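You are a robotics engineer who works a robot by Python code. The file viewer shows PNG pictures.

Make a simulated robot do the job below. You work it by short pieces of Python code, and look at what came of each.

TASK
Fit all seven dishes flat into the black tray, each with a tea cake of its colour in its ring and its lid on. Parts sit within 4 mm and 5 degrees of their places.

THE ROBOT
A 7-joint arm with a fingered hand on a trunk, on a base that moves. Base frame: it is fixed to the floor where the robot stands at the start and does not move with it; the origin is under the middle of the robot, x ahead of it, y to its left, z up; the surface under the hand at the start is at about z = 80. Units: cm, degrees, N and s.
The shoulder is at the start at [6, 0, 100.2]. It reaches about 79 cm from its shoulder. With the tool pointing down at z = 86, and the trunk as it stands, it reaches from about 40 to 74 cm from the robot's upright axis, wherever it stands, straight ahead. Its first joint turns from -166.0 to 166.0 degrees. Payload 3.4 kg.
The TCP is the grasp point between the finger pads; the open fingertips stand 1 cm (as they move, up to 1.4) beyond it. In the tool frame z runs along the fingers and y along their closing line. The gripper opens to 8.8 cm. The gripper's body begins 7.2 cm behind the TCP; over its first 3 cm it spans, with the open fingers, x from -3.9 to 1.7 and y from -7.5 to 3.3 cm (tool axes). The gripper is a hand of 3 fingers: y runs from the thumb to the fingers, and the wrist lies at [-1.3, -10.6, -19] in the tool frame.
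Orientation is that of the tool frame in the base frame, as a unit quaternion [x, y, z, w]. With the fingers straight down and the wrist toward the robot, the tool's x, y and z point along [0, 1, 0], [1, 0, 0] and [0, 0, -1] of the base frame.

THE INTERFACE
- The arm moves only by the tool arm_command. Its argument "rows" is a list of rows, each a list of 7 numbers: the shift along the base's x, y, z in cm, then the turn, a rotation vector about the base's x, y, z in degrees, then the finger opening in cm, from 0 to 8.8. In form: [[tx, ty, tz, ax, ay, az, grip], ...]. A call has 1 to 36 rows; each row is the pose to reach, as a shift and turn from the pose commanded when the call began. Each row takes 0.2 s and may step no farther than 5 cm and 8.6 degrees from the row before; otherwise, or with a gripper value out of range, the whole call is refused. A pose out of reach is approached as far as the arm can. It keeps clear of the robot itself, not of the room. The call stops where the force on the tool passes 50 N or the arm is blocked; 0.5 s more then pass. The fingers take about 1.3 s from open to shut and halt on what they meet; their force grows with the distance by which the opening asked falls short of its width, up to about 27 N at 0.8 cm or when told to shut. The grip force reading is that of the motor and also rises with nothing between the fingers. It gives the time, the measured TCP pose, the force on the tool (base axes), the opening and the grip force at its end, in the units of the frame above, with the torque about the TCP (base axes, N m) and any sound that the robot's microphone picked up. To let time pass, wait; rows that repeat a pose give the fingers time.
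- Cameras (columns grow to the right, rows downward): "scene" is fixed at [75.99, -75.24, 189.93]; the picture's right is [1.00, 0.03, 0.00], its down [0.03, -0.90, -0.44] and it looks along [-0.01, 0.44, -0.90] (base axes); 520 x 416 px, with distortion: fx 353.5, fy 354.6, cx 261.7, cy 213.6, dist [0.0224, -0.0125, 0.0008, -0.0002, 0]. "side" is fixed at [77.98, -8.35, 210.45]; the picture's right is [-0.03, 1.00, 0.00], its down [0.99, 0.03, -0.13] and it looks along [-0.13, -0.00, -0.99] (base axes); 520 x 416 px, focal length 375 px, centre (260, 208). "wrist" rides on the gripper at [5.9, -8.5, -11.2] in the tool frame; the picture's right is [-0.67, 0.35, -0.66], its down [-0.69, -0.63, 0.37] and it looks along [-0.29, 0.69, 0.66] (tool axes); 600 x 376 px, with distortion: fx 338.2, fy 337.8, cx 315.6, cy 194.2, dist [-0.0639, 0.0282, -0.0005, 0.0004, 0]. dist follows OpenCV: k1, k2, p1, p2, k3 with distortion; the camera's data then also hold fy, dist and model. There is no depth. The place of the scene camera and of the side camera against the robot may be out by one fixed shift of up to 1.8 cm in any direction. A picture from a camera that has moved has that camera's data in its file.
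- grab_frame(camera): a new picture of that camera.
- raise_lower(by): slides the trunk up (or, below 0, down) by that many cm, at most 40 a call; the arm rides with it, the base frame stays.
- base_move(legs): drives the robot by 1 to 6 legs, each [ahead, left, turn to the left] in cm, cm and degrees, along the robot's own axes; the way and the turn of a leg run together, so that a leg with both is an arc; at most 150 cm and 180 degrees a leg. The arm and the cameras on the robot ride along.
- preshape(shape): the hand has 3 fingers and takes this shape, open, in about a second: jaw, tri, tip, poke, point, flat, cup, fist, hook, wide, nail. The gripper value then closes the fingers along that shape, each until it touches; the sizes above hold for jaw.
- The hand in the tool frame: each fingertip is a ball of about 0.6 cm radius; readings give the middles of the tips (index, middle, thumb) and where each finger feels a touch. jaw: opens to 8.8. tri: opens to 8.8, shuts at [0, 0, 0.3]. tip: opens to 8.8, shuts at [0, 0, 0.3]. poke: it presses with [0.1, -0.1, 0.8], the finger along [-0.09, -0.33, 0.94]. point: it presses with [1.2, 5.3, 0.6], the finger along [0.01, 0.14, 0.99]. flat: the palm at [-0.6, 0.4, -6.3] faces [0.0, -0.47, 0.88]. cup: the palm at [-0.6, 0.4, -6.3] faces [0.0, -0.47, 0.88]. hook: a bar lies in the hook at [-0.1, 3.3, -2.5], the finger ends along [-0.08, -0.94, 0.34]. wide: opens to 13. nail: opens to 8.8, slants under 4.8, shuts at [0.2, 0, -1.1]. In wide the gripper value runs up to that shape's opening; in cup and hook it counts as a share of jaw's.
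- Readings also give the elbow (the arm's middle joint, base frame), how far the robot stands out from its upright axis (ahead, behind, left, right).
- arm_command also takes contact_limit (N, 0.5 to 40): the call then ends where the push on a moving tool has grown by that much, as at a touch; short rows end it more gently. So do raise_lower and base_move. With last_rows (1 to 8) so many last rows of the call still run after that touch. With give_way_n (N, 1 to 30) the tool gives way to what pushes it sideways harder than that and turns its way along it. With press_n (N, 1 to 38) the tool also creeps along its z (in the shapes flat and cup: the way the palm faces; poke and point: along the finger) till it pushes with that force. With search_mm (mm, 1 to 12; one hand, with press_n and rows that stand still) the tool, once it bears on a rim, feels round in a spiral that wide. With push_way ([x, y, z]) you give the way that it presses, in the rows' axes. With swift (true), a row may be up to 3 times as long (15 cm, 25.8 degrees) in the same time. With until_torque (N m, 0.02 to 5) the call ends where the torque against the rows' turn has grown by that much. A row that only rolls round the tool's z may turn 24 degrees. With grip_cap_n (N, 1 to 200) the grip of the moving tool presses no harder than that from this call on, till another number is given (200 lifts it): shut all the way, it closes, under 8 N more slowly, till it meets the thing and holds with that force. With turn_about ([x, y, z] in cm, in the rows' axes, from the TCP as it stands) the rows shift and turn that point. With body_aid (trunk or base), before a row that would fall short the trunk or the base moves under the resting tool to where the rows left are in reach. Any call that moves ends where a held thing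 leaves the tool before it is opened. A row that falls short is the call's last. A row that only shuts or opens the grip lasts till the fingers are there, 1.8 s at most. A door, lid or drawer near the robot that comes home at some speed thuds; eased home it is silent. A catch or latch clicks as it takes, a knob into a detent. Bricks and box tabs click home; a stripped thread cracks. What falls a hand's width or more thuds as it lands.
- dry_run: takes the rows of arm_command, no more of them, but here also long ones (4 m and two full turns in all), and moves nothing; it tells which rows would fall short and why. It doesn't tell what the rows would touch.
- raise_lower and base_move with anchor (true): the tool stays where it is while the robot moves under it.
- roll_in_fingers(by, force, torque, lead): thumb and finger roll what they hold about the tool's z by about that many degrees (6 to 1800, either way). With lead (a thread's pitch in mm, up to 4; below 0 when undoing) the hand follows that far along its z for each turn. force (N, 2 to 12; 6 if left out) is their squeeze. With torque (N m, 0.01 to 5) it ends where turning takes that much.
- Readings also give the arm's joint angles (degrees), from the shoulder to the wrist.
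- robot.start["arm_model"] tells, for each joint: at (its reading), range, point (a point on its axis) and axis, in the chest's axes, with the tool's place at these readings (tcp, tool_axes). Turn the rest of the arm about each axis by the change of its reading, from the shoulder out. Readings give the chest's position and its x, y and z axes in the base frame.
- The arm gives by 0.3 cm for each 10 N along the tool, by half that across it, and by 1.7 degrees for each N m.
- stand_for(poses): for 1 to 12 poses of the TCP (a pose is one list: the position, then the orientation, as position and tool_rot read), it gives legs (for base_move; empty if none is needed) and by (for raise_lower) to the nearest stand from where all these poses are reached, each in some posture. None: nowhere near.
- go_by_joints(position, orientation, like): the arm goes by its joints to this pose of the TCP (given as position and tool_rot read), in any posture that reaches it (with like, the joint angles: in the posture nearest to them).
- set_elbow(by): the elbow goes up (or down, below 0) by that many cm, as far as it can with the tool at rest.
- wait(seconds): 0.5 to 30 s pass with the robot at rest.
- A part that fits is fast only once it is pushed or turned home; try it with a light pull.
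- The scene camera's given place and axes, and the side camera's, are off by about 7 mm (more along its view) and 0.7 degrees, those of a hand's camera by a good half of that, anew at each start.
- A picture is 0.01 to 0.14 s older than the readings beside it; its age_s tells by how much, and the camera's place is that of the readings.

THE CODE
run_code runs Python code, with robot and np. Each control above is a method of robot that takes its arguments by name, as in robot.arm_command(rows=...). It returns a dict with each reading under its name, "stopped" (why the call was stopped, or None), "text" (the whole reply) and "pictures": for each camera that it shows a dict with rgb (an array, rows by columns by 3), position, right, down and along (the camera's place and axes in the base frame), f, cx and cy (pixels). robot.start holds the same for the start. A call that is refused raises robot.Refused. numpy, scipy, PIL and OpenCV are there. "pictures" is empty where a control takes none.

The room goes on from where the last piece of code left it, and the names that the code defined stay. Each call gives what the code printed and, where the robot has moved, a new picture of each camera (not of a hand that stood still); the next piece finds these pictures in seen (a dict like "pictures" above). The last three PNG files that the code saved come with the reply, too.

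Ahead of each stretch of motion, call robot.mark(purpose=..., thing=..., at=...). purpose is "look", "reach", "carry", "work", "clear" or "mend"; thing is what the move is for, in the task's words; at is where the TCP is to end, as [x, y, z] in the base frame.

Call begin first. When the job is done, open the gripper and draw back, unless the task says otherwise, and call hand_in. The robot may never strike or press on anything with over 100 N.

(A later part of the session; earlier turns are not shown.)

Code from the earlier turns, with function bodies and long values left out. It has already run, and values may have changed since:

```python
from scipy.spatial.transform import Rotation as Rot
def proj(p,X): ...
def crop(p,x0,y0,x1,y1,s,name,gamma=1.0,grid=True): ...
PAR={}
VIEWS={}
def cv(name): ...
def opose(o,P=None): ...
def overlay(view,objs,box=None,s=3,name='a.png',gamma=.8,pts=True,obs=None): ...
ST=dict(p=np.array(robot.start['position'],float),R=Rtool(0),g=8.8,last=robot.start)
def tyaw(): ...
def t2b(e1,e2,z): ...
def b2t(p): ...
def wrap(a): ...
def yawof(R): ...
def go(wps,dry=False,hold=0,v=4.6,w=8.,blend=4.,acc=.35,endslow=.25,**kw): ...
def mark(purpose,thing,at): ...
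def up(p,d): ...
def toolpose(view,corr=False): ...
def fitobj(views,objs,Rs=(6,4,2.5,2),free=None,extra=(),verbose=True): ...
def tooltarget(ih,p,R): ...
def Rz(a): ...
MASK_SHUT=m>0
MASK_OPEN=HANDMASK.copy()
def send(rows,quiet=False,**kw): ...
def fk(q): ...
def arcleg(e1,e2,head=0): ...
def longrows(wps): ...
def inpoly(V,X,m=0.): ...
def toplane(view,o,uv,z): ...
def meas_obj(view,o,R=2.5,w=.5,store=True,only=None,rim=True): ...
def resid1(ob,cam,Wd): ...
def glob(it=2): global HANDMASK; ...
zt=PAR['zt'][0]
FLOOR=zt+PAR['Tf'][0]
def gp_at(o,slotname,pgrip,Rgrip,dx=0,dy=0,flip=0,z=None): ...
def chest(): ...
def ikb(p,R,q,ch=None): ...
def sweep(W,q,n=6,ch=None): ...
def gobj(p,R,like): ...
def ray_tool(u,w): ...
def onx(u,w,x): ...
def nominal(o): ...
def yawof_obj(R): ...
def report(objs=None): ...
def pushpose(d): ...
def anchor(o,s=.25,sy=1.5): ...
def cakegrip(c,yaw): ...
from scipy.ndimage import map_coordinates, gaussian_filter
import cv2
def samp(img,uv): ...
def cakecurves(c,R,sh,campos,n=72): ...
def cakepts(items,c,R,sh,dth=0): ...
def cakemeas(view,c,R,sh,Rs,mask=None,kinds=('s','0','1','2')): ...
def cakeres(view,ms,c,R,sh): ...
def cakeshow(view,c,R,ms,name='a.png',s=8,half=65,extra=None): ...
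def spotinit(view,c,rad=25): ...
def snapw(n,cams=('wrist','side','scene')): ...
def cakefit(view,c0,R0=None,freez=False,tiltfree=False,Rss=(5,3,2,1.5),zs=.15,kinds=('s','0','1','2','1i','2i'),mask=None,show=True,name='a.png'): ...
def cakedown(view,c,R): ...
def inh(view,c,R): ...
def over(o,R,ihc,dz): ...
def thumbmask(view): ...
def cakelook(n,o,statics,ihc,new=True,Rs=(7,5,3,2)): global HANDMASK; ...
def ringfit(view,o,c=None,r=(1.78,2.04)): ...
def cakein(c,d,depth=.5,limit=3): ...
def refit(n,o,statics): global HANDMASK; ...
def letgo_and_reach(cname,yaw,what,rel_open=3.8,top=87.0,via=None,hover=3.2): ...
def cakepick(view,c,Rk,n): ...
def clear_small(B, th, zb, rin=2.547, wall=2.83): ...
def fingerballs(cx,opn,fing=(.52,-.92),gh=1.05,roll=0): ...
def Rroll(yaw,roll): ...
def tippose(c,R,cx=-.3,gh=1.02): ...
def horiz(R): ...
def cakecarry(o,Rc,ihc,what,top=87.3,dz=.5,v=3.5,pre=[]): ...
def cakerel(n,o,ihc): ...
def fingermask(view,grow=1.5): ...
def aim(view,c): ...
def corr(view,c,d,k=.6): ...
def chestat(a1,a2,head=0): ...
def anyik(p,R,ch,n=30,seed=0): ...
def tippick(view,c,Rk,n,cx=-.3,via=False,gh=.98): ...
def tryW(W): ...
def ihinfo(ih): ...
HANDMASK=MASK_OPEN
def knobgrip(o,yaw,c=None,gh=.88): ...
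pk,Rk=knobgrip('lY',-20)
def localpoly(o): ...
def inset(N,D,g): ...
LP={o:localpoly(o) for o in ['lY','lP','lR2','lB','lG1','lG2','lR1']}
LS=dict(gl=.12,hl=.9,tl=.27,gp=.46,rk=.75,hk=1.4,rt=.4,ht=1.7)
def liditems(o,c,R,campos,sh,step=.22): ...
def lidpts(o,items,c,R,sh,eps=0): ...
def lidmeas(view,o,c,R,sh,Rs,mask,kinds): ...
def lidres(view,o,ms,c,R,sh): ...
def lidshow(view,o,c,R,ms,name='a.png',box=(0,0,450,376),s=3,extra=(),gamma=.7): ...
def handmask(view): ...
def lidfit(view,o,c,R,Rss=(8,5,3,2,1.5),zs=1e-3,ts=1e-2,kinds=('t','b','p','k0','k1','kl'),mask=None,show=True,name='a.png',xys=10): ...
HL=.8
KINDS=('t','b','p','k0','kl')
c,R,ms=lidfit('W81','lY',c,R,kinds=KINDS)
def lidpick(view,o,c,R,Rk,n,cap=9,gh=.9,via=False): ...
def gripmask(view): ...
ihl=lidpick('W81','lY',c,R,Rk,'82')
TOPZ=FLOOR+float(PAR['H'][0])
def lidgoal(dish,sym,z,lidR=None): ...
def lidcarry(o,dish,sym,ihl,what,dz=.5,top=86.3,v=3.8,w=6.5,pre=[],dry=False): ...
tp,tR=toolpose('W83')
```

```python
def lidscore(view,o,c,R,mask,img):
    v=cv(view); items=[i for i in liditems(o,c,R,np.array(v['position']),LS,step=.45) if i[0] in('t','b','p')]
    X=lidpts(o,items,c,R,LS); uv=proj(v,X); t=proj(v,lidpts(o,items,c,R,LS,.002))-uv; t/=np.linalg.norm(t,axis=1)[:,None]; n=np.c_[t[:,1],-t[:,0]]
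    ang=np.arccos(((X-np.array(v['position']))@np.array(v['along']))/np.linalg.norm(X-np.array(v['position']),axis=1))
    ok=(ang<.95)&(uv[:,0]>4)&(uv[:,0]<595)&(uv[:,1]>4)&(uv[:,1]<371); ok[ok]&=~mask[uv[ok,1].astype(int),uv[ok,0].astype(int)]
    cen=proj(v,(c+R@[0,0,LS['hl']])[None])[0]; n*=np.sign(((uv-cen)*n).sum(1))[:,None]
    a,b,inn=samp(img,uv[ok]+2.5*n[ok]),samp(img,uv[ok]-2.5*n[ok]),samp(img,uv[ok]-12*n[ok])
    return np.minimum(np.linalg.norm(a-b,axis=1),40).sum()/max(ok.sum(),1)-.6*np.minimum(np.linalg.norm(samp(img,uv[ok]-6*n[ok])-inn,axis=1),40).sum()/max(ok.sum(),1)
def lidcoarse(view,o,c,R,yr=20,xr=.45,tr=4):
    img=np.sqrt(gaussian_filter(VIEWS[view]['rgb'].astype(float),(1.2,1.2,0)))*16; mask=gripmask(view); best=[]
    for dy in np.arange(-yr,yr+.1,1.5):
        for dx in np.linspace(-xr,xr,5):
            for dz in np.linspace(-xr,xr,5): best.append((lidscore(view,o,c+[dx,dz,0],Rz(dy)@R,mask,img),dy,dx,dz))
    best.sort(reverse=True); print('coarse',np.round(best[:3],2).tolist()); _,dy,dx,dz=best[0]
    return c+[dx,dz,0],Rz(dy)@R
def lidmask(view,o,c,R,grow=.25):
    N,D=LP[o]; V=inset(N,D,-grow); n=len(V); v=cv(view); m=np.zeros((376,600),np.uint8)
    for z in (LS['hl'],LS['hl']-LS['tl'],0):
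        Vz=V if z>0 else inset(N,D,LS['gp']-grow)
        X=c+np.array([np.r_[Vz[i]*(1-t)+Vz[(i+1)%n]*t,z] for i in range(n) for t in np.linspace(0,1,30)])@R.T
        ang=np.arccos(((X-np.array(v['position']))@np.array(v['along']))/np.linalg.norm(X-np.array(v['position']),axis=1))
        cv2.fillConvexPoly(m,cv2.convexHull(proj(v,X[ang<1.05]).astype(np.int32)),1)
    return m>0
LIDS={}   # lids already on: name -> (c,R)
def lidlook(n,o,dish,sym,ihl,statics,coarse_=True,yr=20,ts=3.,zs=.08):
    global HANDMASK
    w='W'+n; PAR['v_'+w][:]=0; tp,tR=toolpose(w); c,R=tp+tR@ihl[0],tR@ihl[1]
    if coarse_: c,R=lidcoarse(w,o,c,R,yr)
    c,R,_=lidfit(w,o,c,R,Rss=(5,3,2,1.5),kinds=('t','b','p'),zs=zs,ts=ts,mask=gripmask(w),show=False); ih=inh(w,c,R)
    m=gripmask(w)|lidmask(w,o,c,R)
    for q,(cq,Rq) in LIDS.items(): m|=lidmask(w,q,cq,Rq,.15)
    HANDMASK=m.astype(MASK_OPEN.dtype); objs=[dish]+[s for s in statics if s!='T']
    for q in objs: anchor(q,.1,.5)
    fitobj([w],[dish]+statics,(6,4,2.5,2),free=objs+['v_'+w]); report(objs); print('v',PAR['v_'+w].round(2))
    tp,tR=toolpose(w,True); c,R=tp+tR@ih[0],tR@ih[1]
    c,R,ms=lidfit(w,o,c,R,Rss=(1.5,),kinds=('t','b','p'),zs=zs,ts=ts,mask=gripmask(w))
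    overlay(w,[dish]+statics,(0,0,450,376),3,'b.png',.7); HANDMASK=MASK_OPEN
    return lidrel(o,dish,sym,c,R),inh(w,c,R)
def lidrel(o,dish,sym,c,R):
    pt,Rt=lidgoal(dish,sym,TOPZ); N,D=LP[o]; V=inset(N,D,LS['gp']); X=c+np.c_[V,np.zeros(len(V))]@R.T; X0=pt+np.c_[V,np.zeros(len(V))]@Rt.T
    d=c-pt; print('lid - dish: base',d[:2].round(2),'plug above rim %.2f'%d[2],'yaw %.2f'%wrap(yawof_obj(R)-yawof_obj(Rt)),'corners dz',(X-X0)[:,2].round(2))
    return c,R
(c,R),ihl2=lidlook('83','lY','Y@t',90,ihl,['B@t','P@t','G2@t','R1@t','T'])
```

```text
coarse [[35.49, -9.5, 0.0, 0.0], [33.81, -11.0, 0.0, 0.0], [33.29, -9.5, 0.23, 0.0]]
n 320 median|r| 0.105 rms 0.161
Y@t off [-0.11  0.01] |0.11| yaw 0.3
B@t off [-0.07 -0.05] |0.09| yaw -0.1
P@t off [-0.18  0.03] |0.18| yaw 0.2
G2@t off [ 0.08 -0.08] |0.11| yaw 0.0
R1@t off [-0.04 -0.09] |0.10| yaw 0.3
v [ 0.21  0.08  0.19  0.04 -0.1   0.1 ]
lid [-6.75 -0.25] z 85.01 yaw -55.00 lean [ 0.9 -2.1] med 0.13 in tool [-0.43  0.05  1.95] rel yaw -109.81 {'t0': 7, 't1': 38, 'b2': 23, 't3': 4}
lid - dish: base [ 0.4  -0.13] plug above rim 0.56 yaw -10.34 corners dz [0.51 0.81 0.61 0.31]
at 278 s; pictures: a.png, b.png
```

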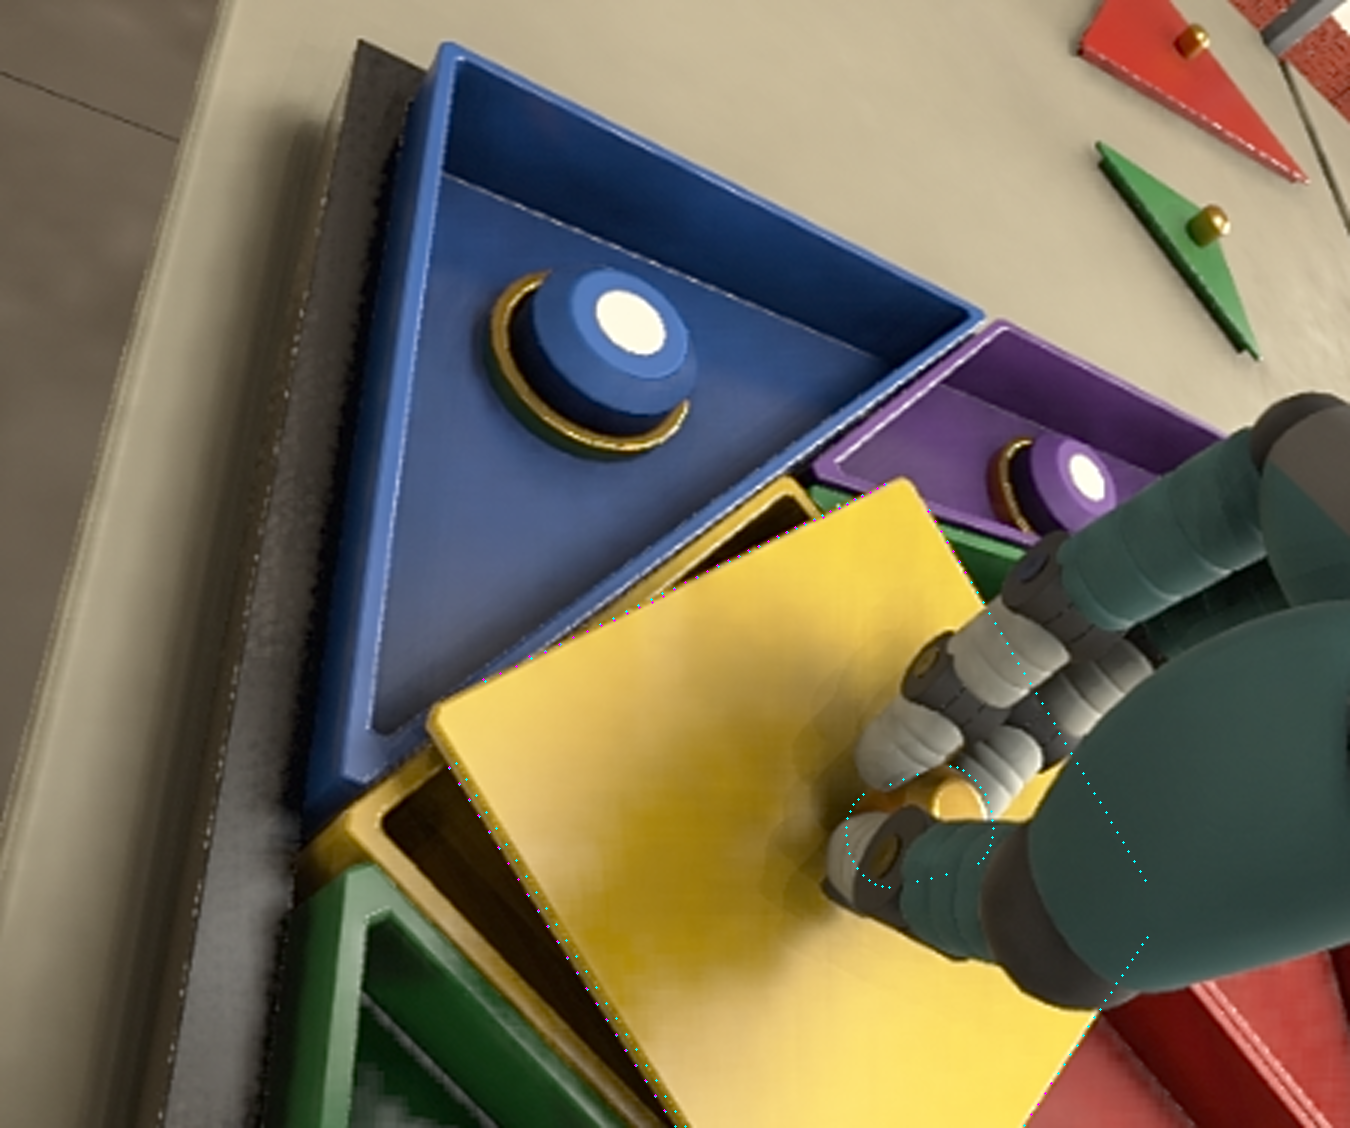

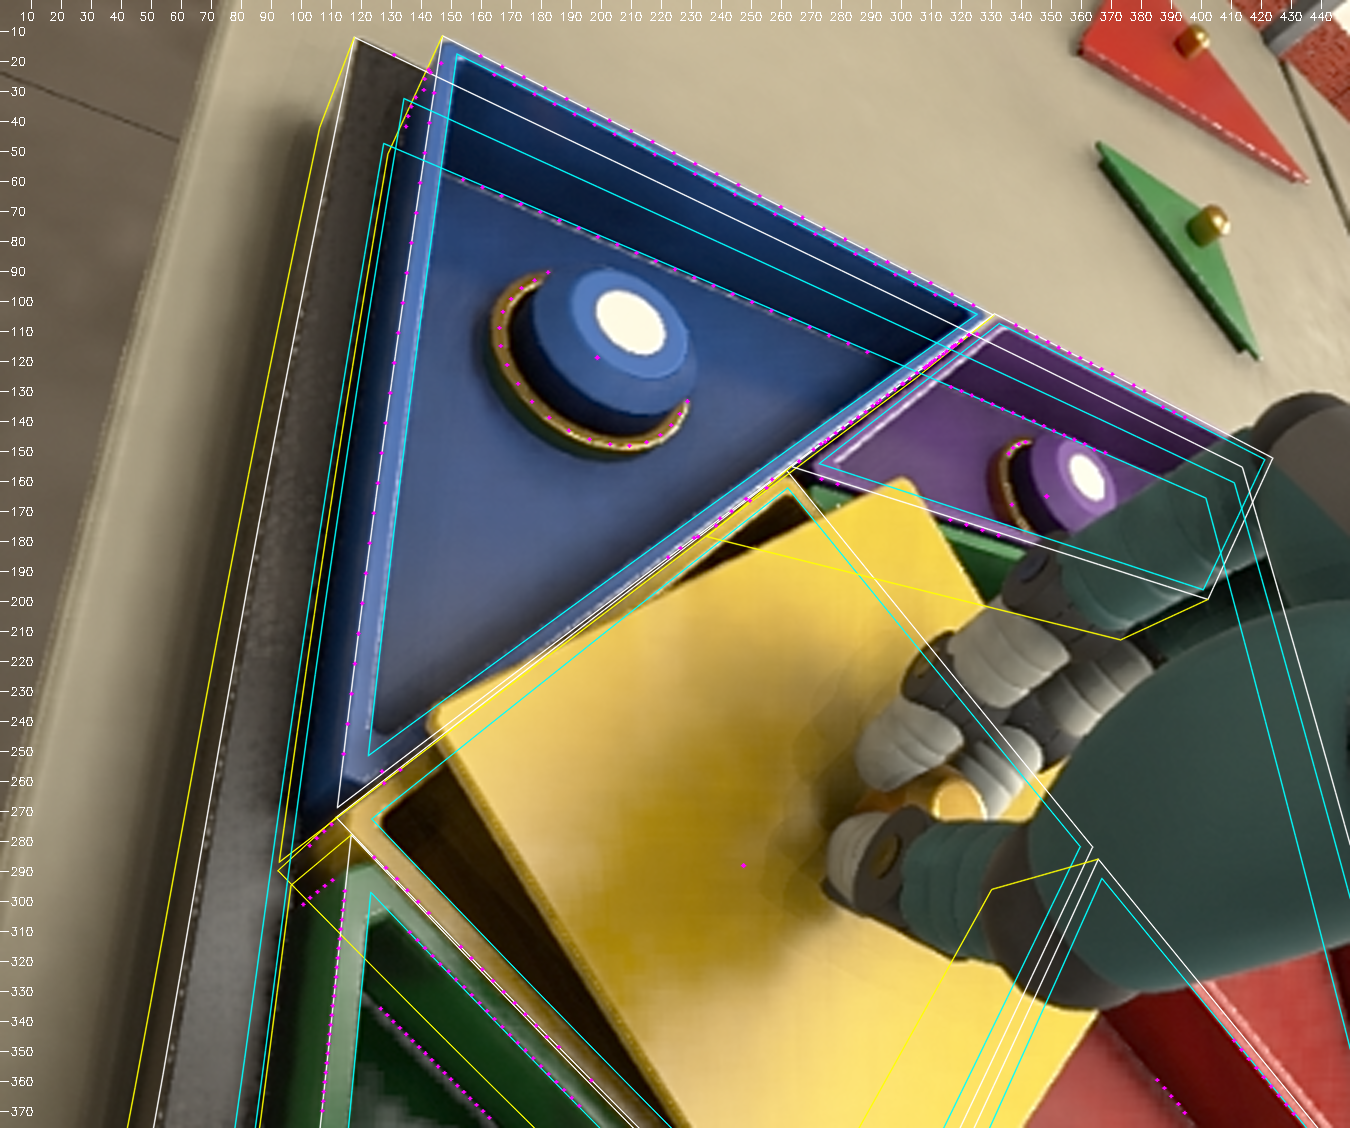

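```python
def lidsteer(view,c,R,dish,sym,dz,tiltk=1.,k=.5,off=(0,0)):
    pt,Rt=lidgoal(dish,sym,TOPZ+dz); pt[:2]+=off; tp,tR=toolpose(view,True); rv=Rot.from_matrix(Rt@R.T).as_rotvec()*[tiltk,tiltk,1]; dR=Rot.from_rotvec(rv).as_matrix()
    err=np.array(ST['last']['position'])-ST['p']
    return ST['p']+(pt+dR@(tp-c)-tp)+k*err,dR@ST['R']
p1,R1_=lidsteer('W83',c,R,'Y@t',90,.28); print((p1-ST['p']).round(2))
r=go([(p1,R1_,0)],v=.4,w=3,hold=2,contact_limit=4)
snapw('84',('wrist',))
(c,R),ihl2=lidlook('84','lY','Y@t',90,ihl2,['B@t','P@t','G2@t','R1@t','T'],yr=6)
```

```text
[-0.31  0.21 -0.26]
t 279.6 pos [50.78, -16.33, 86.57] F [-0.46, 0.42, -0.23] T [0.0, 0.0, 0.04] w 0.64 gf 9.0 tips [[0.53, 0.61, 0.3], [-1.1, 1.07, 0.29], [0.01, -0.96, 0.34]] q [-57.2, 26.7, 13.3, 133.8, 25.7, -18.9, -25.2] trunk 0.0 err [-0.05 -0.11 -0.12] [0.1 0.1 0.1]
    None {'touch': [[0.3, 0.45, 0.3], [-0.83, 0.81, 0.33], [-0.07, -0.59, 0.3]]}
coarse [[36.07, 0.0, 0.0, 0.0], [35.49, 1.5, 0.0, 0.23], [35.48, -1.5, 0.0, 0.0]]
n 257 median|r| 0.087 rms 0.151
Y@t off [-0.13  0.02] |0.13| yaw 0.3
B@t off [-0.09 -0.04] |0.10| yaw 0.0
P@t off [-0.23  0.05] |0.24| yaw 0.3
G2@t off [ 0.08 -0.05] |0.09| yaw 0.1
R1@t off [-0.04 -0.09] |0.10| yaw 0.3
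v [ 0.07  0.1   0.04  0.01 -0.07 -0.01]
lid [-7.16  0.01] z 84.53 yaw -44.41 lean [0.5 0.2] med 0.14 in tool [-0.4   0.03  1.91] rel yaw -109.70 {'t0': 7, 't1': 38, 'b2': 23, 't3': 4}
lid - dish: base [-0.06 -0.04] plug above rim 0.09 yaw 0.28 corners dz [0.03 0.09 0.14 0.08]
at 280 s; pictures: scene, wrist, side, a.png, b.png
```

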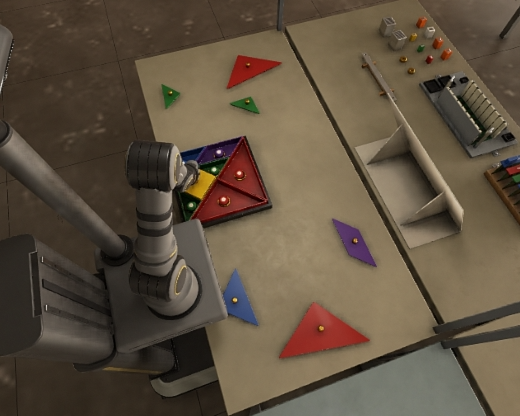

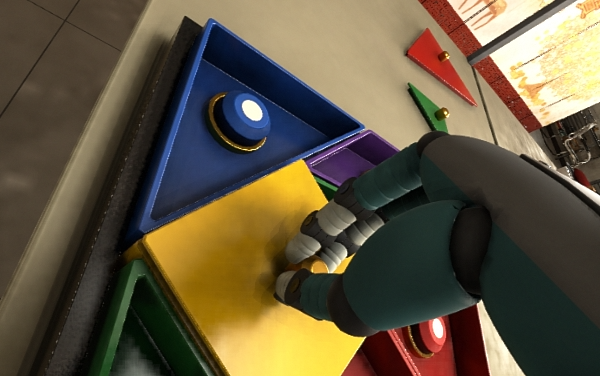

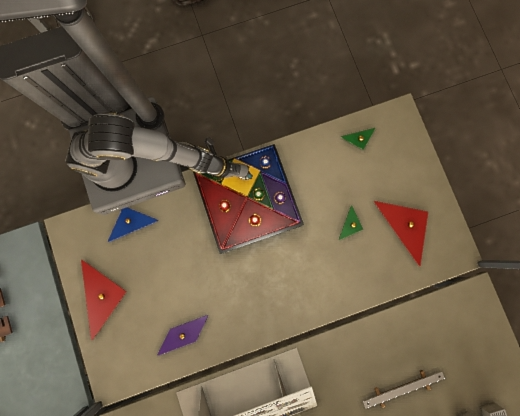

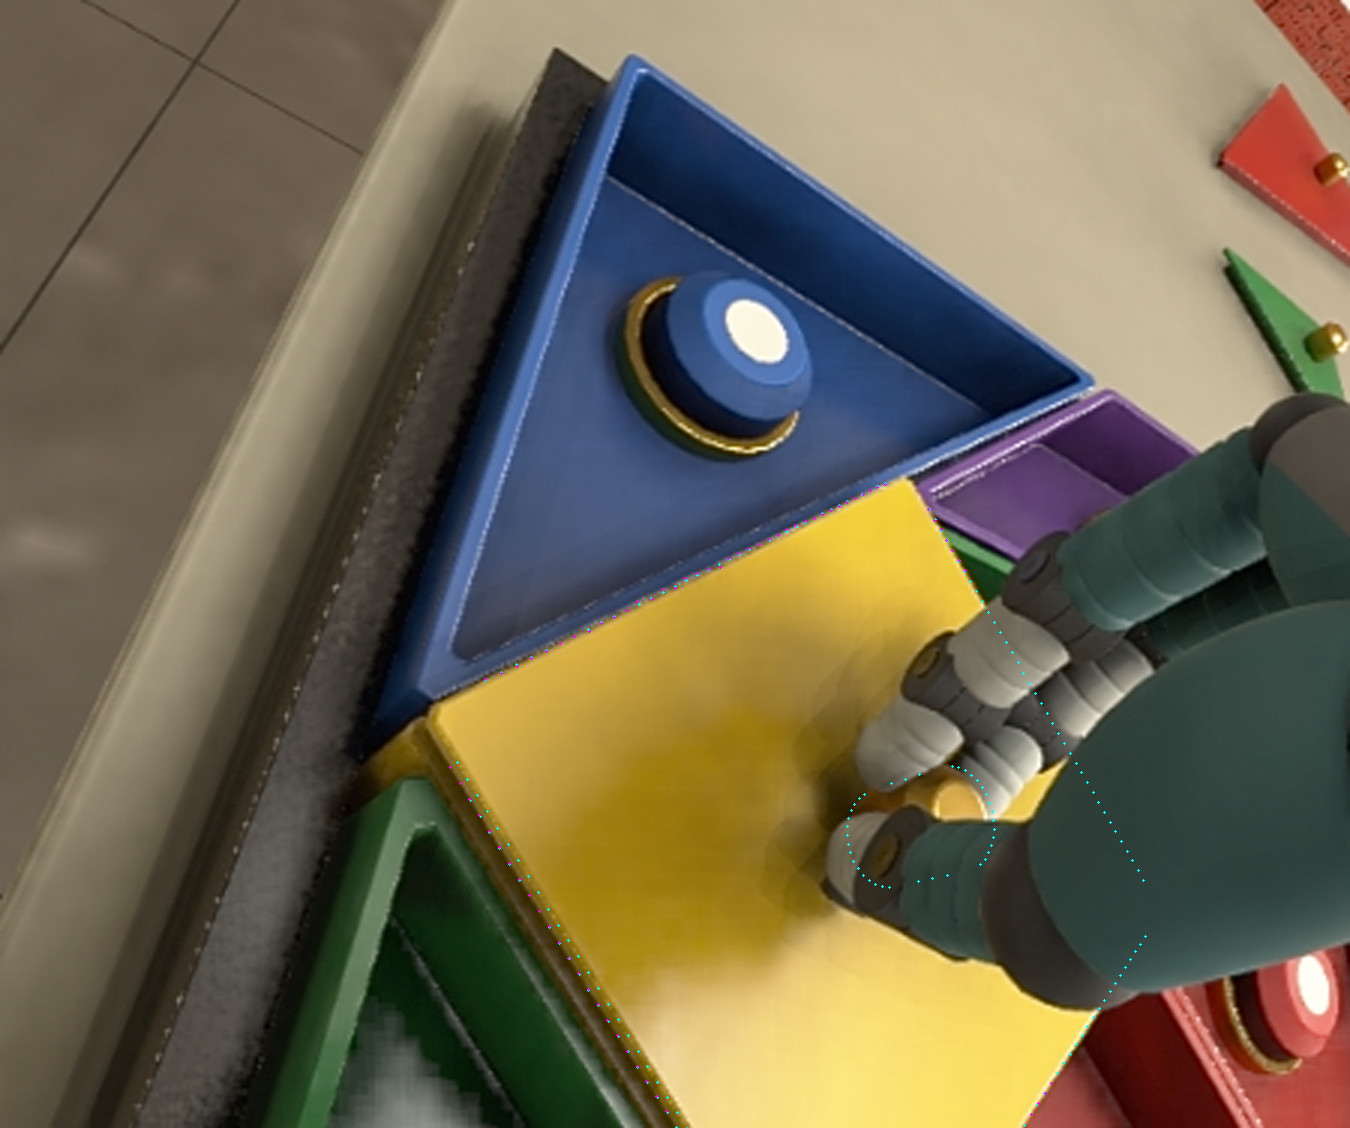

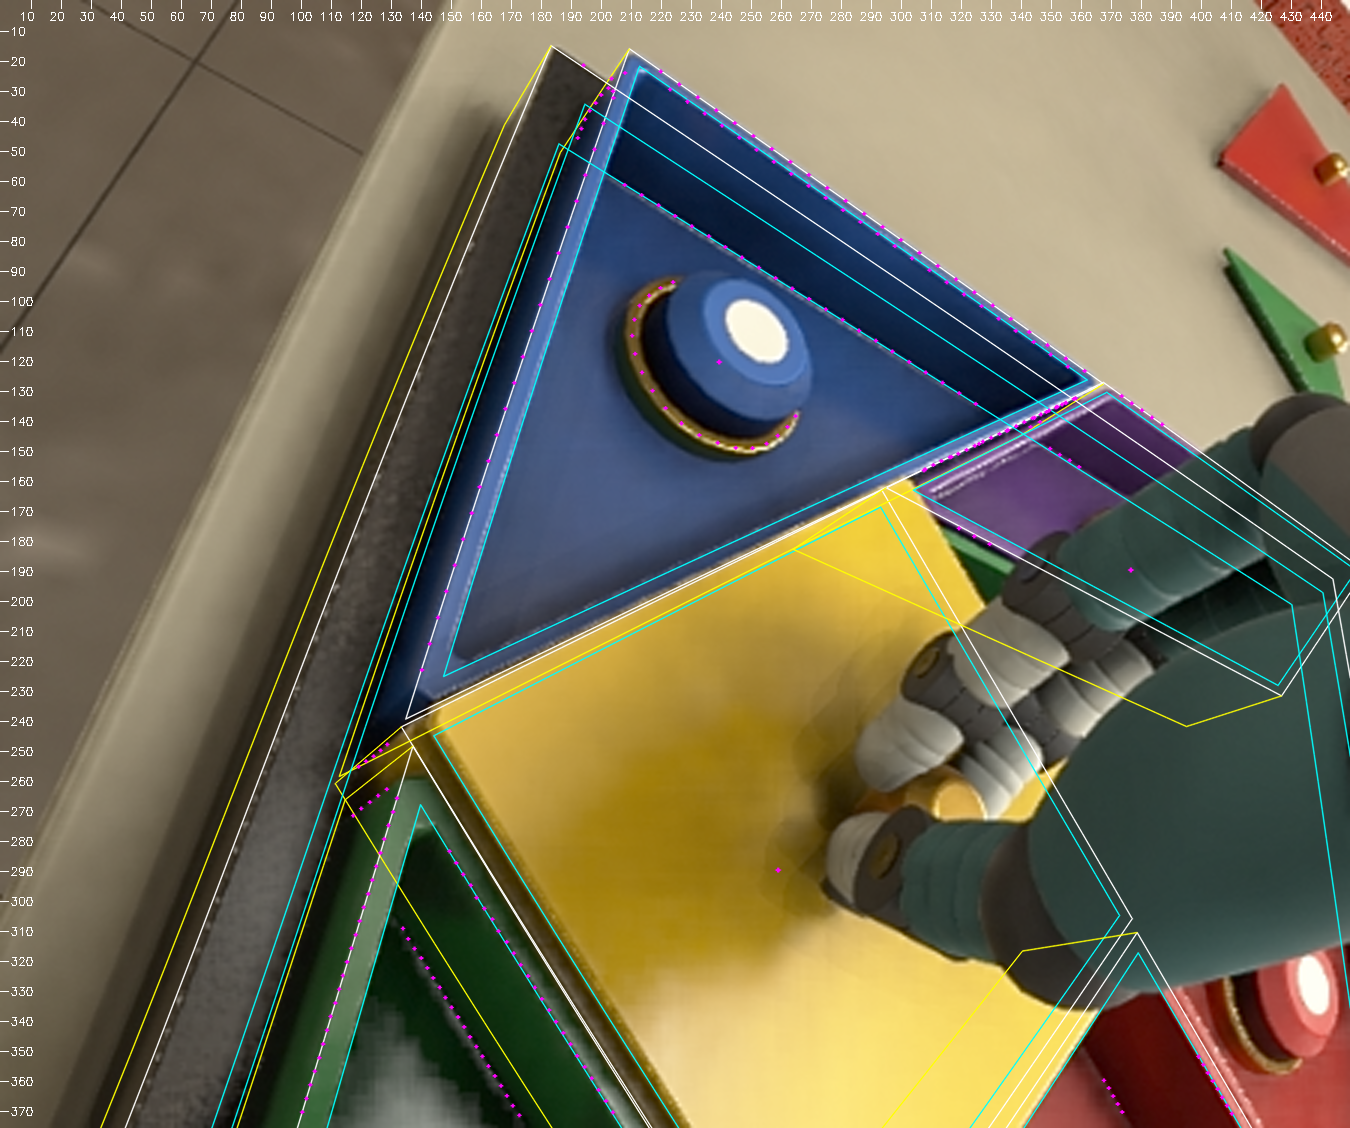

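```python
def liddown(view,c,R,dish,sym,limit=4,extra=.3,off=(0,0),tiltk=.6):
    p1,R1_=lidsteer(view,c,R,dish,sym,-.55-extra,tiltk=tiltk,off=off); p0,R0=ST['p'].copy(),ST['R'].copy()
    d=p1-p0; rv=np.degrees(Rot.from_matrix(R1_@R0.T).as_rotvec()); print('step',d.round(2),rv.round(1))
    n=max(3,int(np.ceil(-d[2]/.18)))
    rows=[list(np.r_[d[:2],0,rv,0])]+[list(np.r_[d[:2],d[2]*k/n,rv,0]) for k in range(1,n+1)]
    return send(rows,contact_limit=limit)
r=liddown('W84',c,R,'Y@t',90)
snapw('85',('wrist',))
(c,R),ihl3=lidlook('85','lY','Y@t',90,ihl2,['B@t','G2@t','R1@t','T'],yr=3,zs=.15)
```

```text
step [ 0.02 -0.01 -1.  ] [ 0.1 -0.3 -0.3]
t 281.8 pos [50.98, -16.25, 85.96] F [-0.9, 0.5, 0.1] T [0.05, -0.02, 0.02] w 0.87 gf 8.8 tips [[0.38, 0.6, 0.18], [-1.1, 1.07, 0.29], [-0.07, -0.98, 0.18]] q [-58.2, 28.1, 12.6, 133.4, 26.6, -20.2, -25.7] trunk 0.0 err [ 0.12 -0.02  0.  ] [-0.1 -0.2 -0.2]
    stopped in row 7: the force on the tool changed by as much as was asked; the commanded pose now lies on the row's line, as far along as the tool got {'touch': [[0.19, 0.41, 0.22], [-0.76, 0.77, 0.34], [-0.09, -0.66, 0.16]]}
coarse [[36.98, 0.0, 0.0, 0.23], [35.67, 1.5, 0.0, 0.23], [34.06, 1.5, 0.23, 0.23]]
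n 228 median|r| 0.096 rms 0.154
Y@t off [-0.11  0.01] |0.11| yaw 0.3
B@t off [-0.11 -0.04] |0.12| yaw -0.1
G2@t off [ 0.05 -0.07] |0.08| yaw 0.1
R1@t off [-0.05 -0.1 ] |0.11| yaw 0.3
v [ 0.07  0.    0.03 -0.02 -0.06 -0.  ]
lid [-7.09  0.12] z 84.06 yaw -45.21 lean [-1.7  1.2] med 0.13 in tool [-0.33  0.18  1.78] rel yaw -109.92 {'t0': 7, 't1': 38, 'b2': 24, 't3': 4}
lid - dish: base [-0.05  0.1 ] plug above rim -0.39 yaw -0.55 corners dz [-0.26 -0.58 -0.52 -0.19]
at 282 s; pictures: scene, wrist, side, a.png, b.png
```

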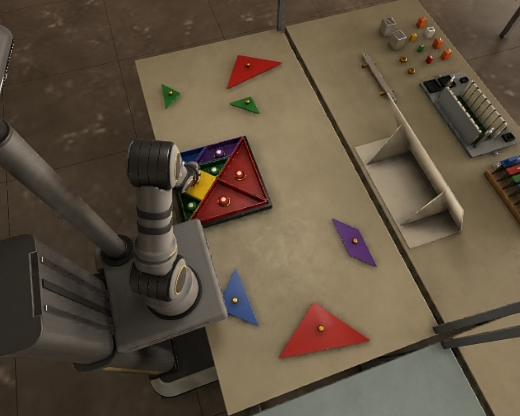

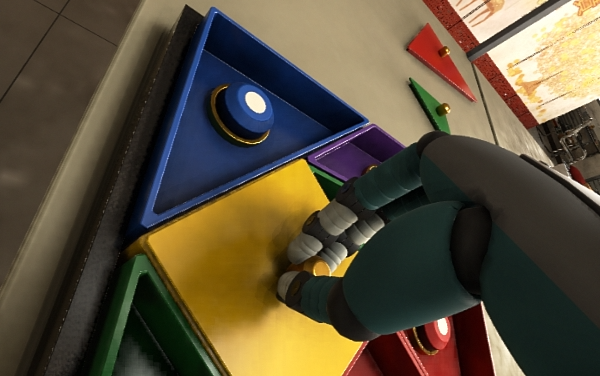

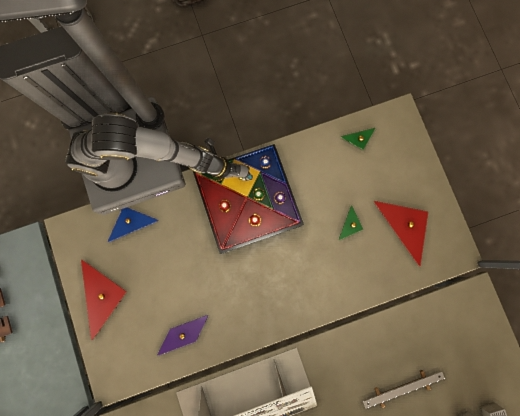

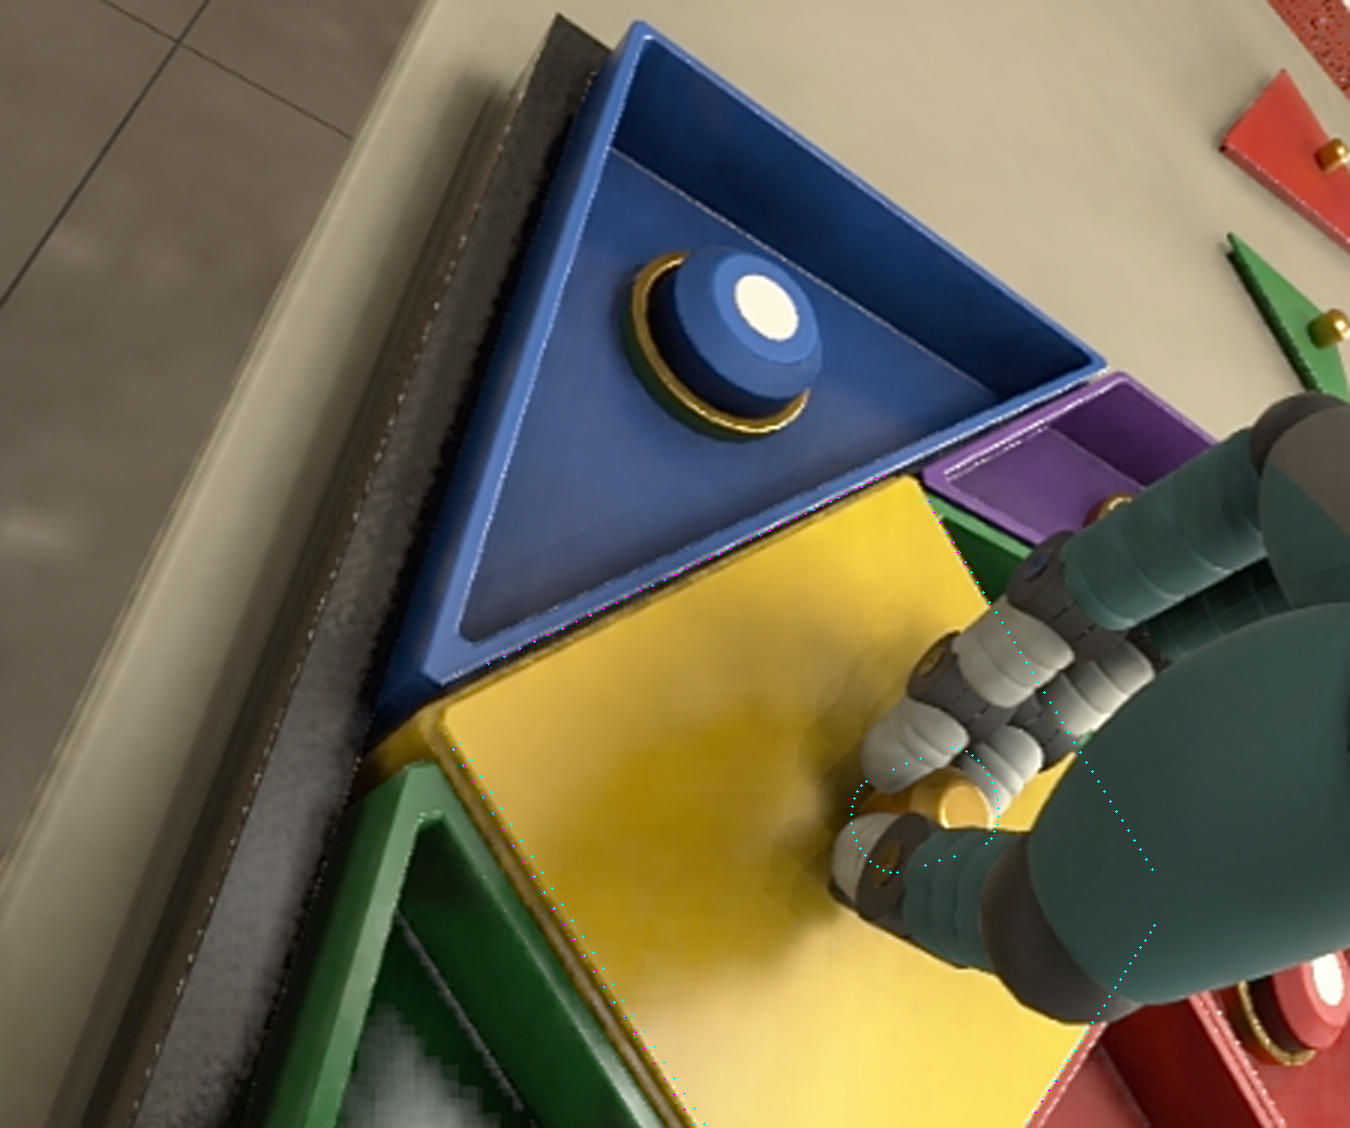

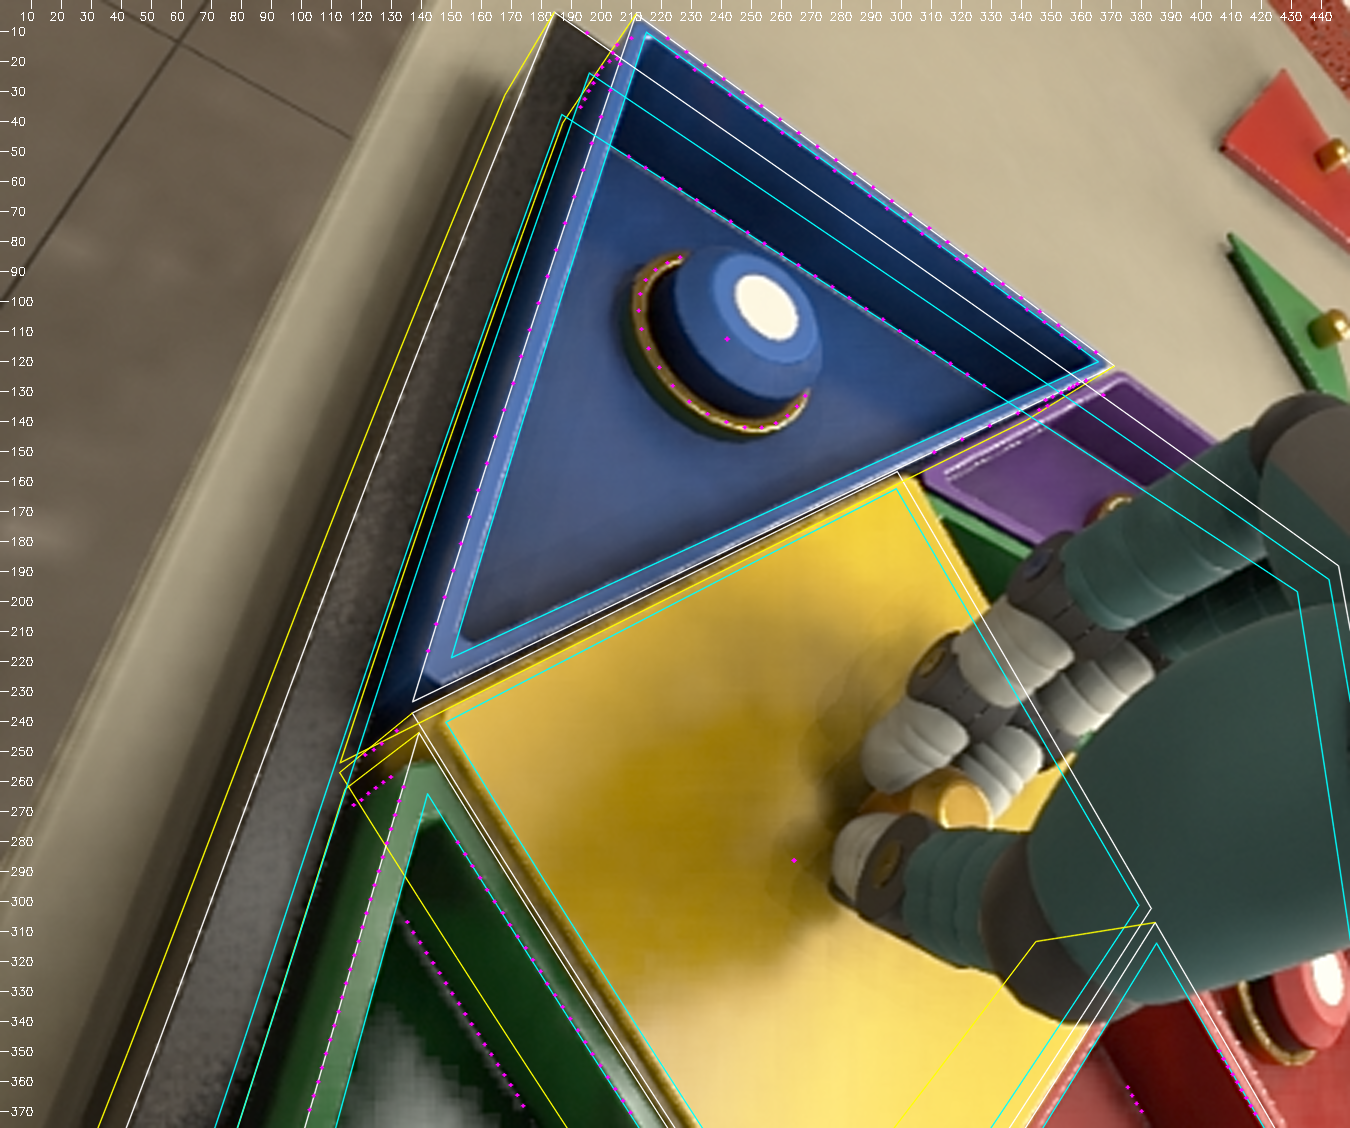

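```python
mark('clear','yellow lid',up(ST['p'],3))
r=send([[0,0,0,0,0,0,2.6]])
snapw('86',('wrist',))
def seatcheck(n,o,dish,sym,statics):
    global HANDMASK
    w='W'+n; c,R=lidgoal(dish,sym,TOPZ-.55)
    m=gripmask(w)|lidmask(w,o,c,R,.1)
    for q,(cq,Rq) in LIDS.items():
        if q!=o: m|=lidmask(w,q,cq,Rq,.1)
    HANDMASK=m.astype(MASK_OPEN.dtype)
    fitobj([w],statics,(6,4,2.5,2),free=['v_'+w]); HANDMASK=MASK_OPEN; print('v',PAR['v_'+w].round(2))
    c1,R1,ms=lidfit(w,o,c,R,Rss=(5,3,2,1.5),kinds=('t','b','k0','kl'),zs=.5,ts=5,mask=handmask(w)); lidrel(o,dish,sym,c1,R1)
    c2,R2_,ms=lidfit(w,o,c,R,Rss=(5,3,2,1.5),kinds=('t','b','k0','kl'),mask=handmask(w),name='b.png'); lidrel(o,dish,sym,c2,R2_)
    return c2,R2_
cY,RY=seatcheck('86','lY','Y@t',90,['B@t','G2@t','R1@t','T'])
crop(VIEWS['W86'],110,200,250,376,7,'c.png',.6)
```

```text
t 282.9 pos [50.99, -16.26, 85.95] F [-0.09, -0.26, 0.63] T [0.05, 0.01, 0.02] w 2.34 gf 0.0 tips [[0.47, 1.8, 0.34], [-1.02, 1.93, 0.27], [-0.01, -1.94, 0.19]] q [-58.2, 28.1, 12.6, 133.4, 26.6, -20.2, -25.7] trunk 0.0 err [ 0.13 -0.03 -0.01] [-0.1 -0.2 -0.2]
n 224 median|r| 0.101 rms 0.156
v [ 0.06 -0.    0.03 -0.01 -0.06 -0.  ]
lid [-7.29 -0.09] z 84.17 yaw -45.27 lean [0.  0.4] med 0.12 in tool [-0.23 -0.09  1.64] rel yaw -109.97 {'t0': 7, 't1': 38, 'b2': 23, 't3': 4, 'k0': 9, 'kl': 1}
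lid - dish: base [-0.16 -0.17] plug above rim -0.27 yaw -0.61 corners dz [-0.29 -0.32 -0.26 -0.23]
lid [-7.12  0.12] z 83.90 yaw -45.48 lean [ 0. -0.] med 0.24 in tool [-0.28  0.17  1.92] rel yaw -110.18 {'t0': 7, 't1': 38, 'b2': 24, 'k0': 10}
lid - dish: base [-0.08  0.08] plug above rim -0.55 yaw -0.83 corners dz [-0.55 -0.55 -0.55 -0.55]
at 283 s; pictures: scene, wrist, side, a.png, b.png, c.png
```

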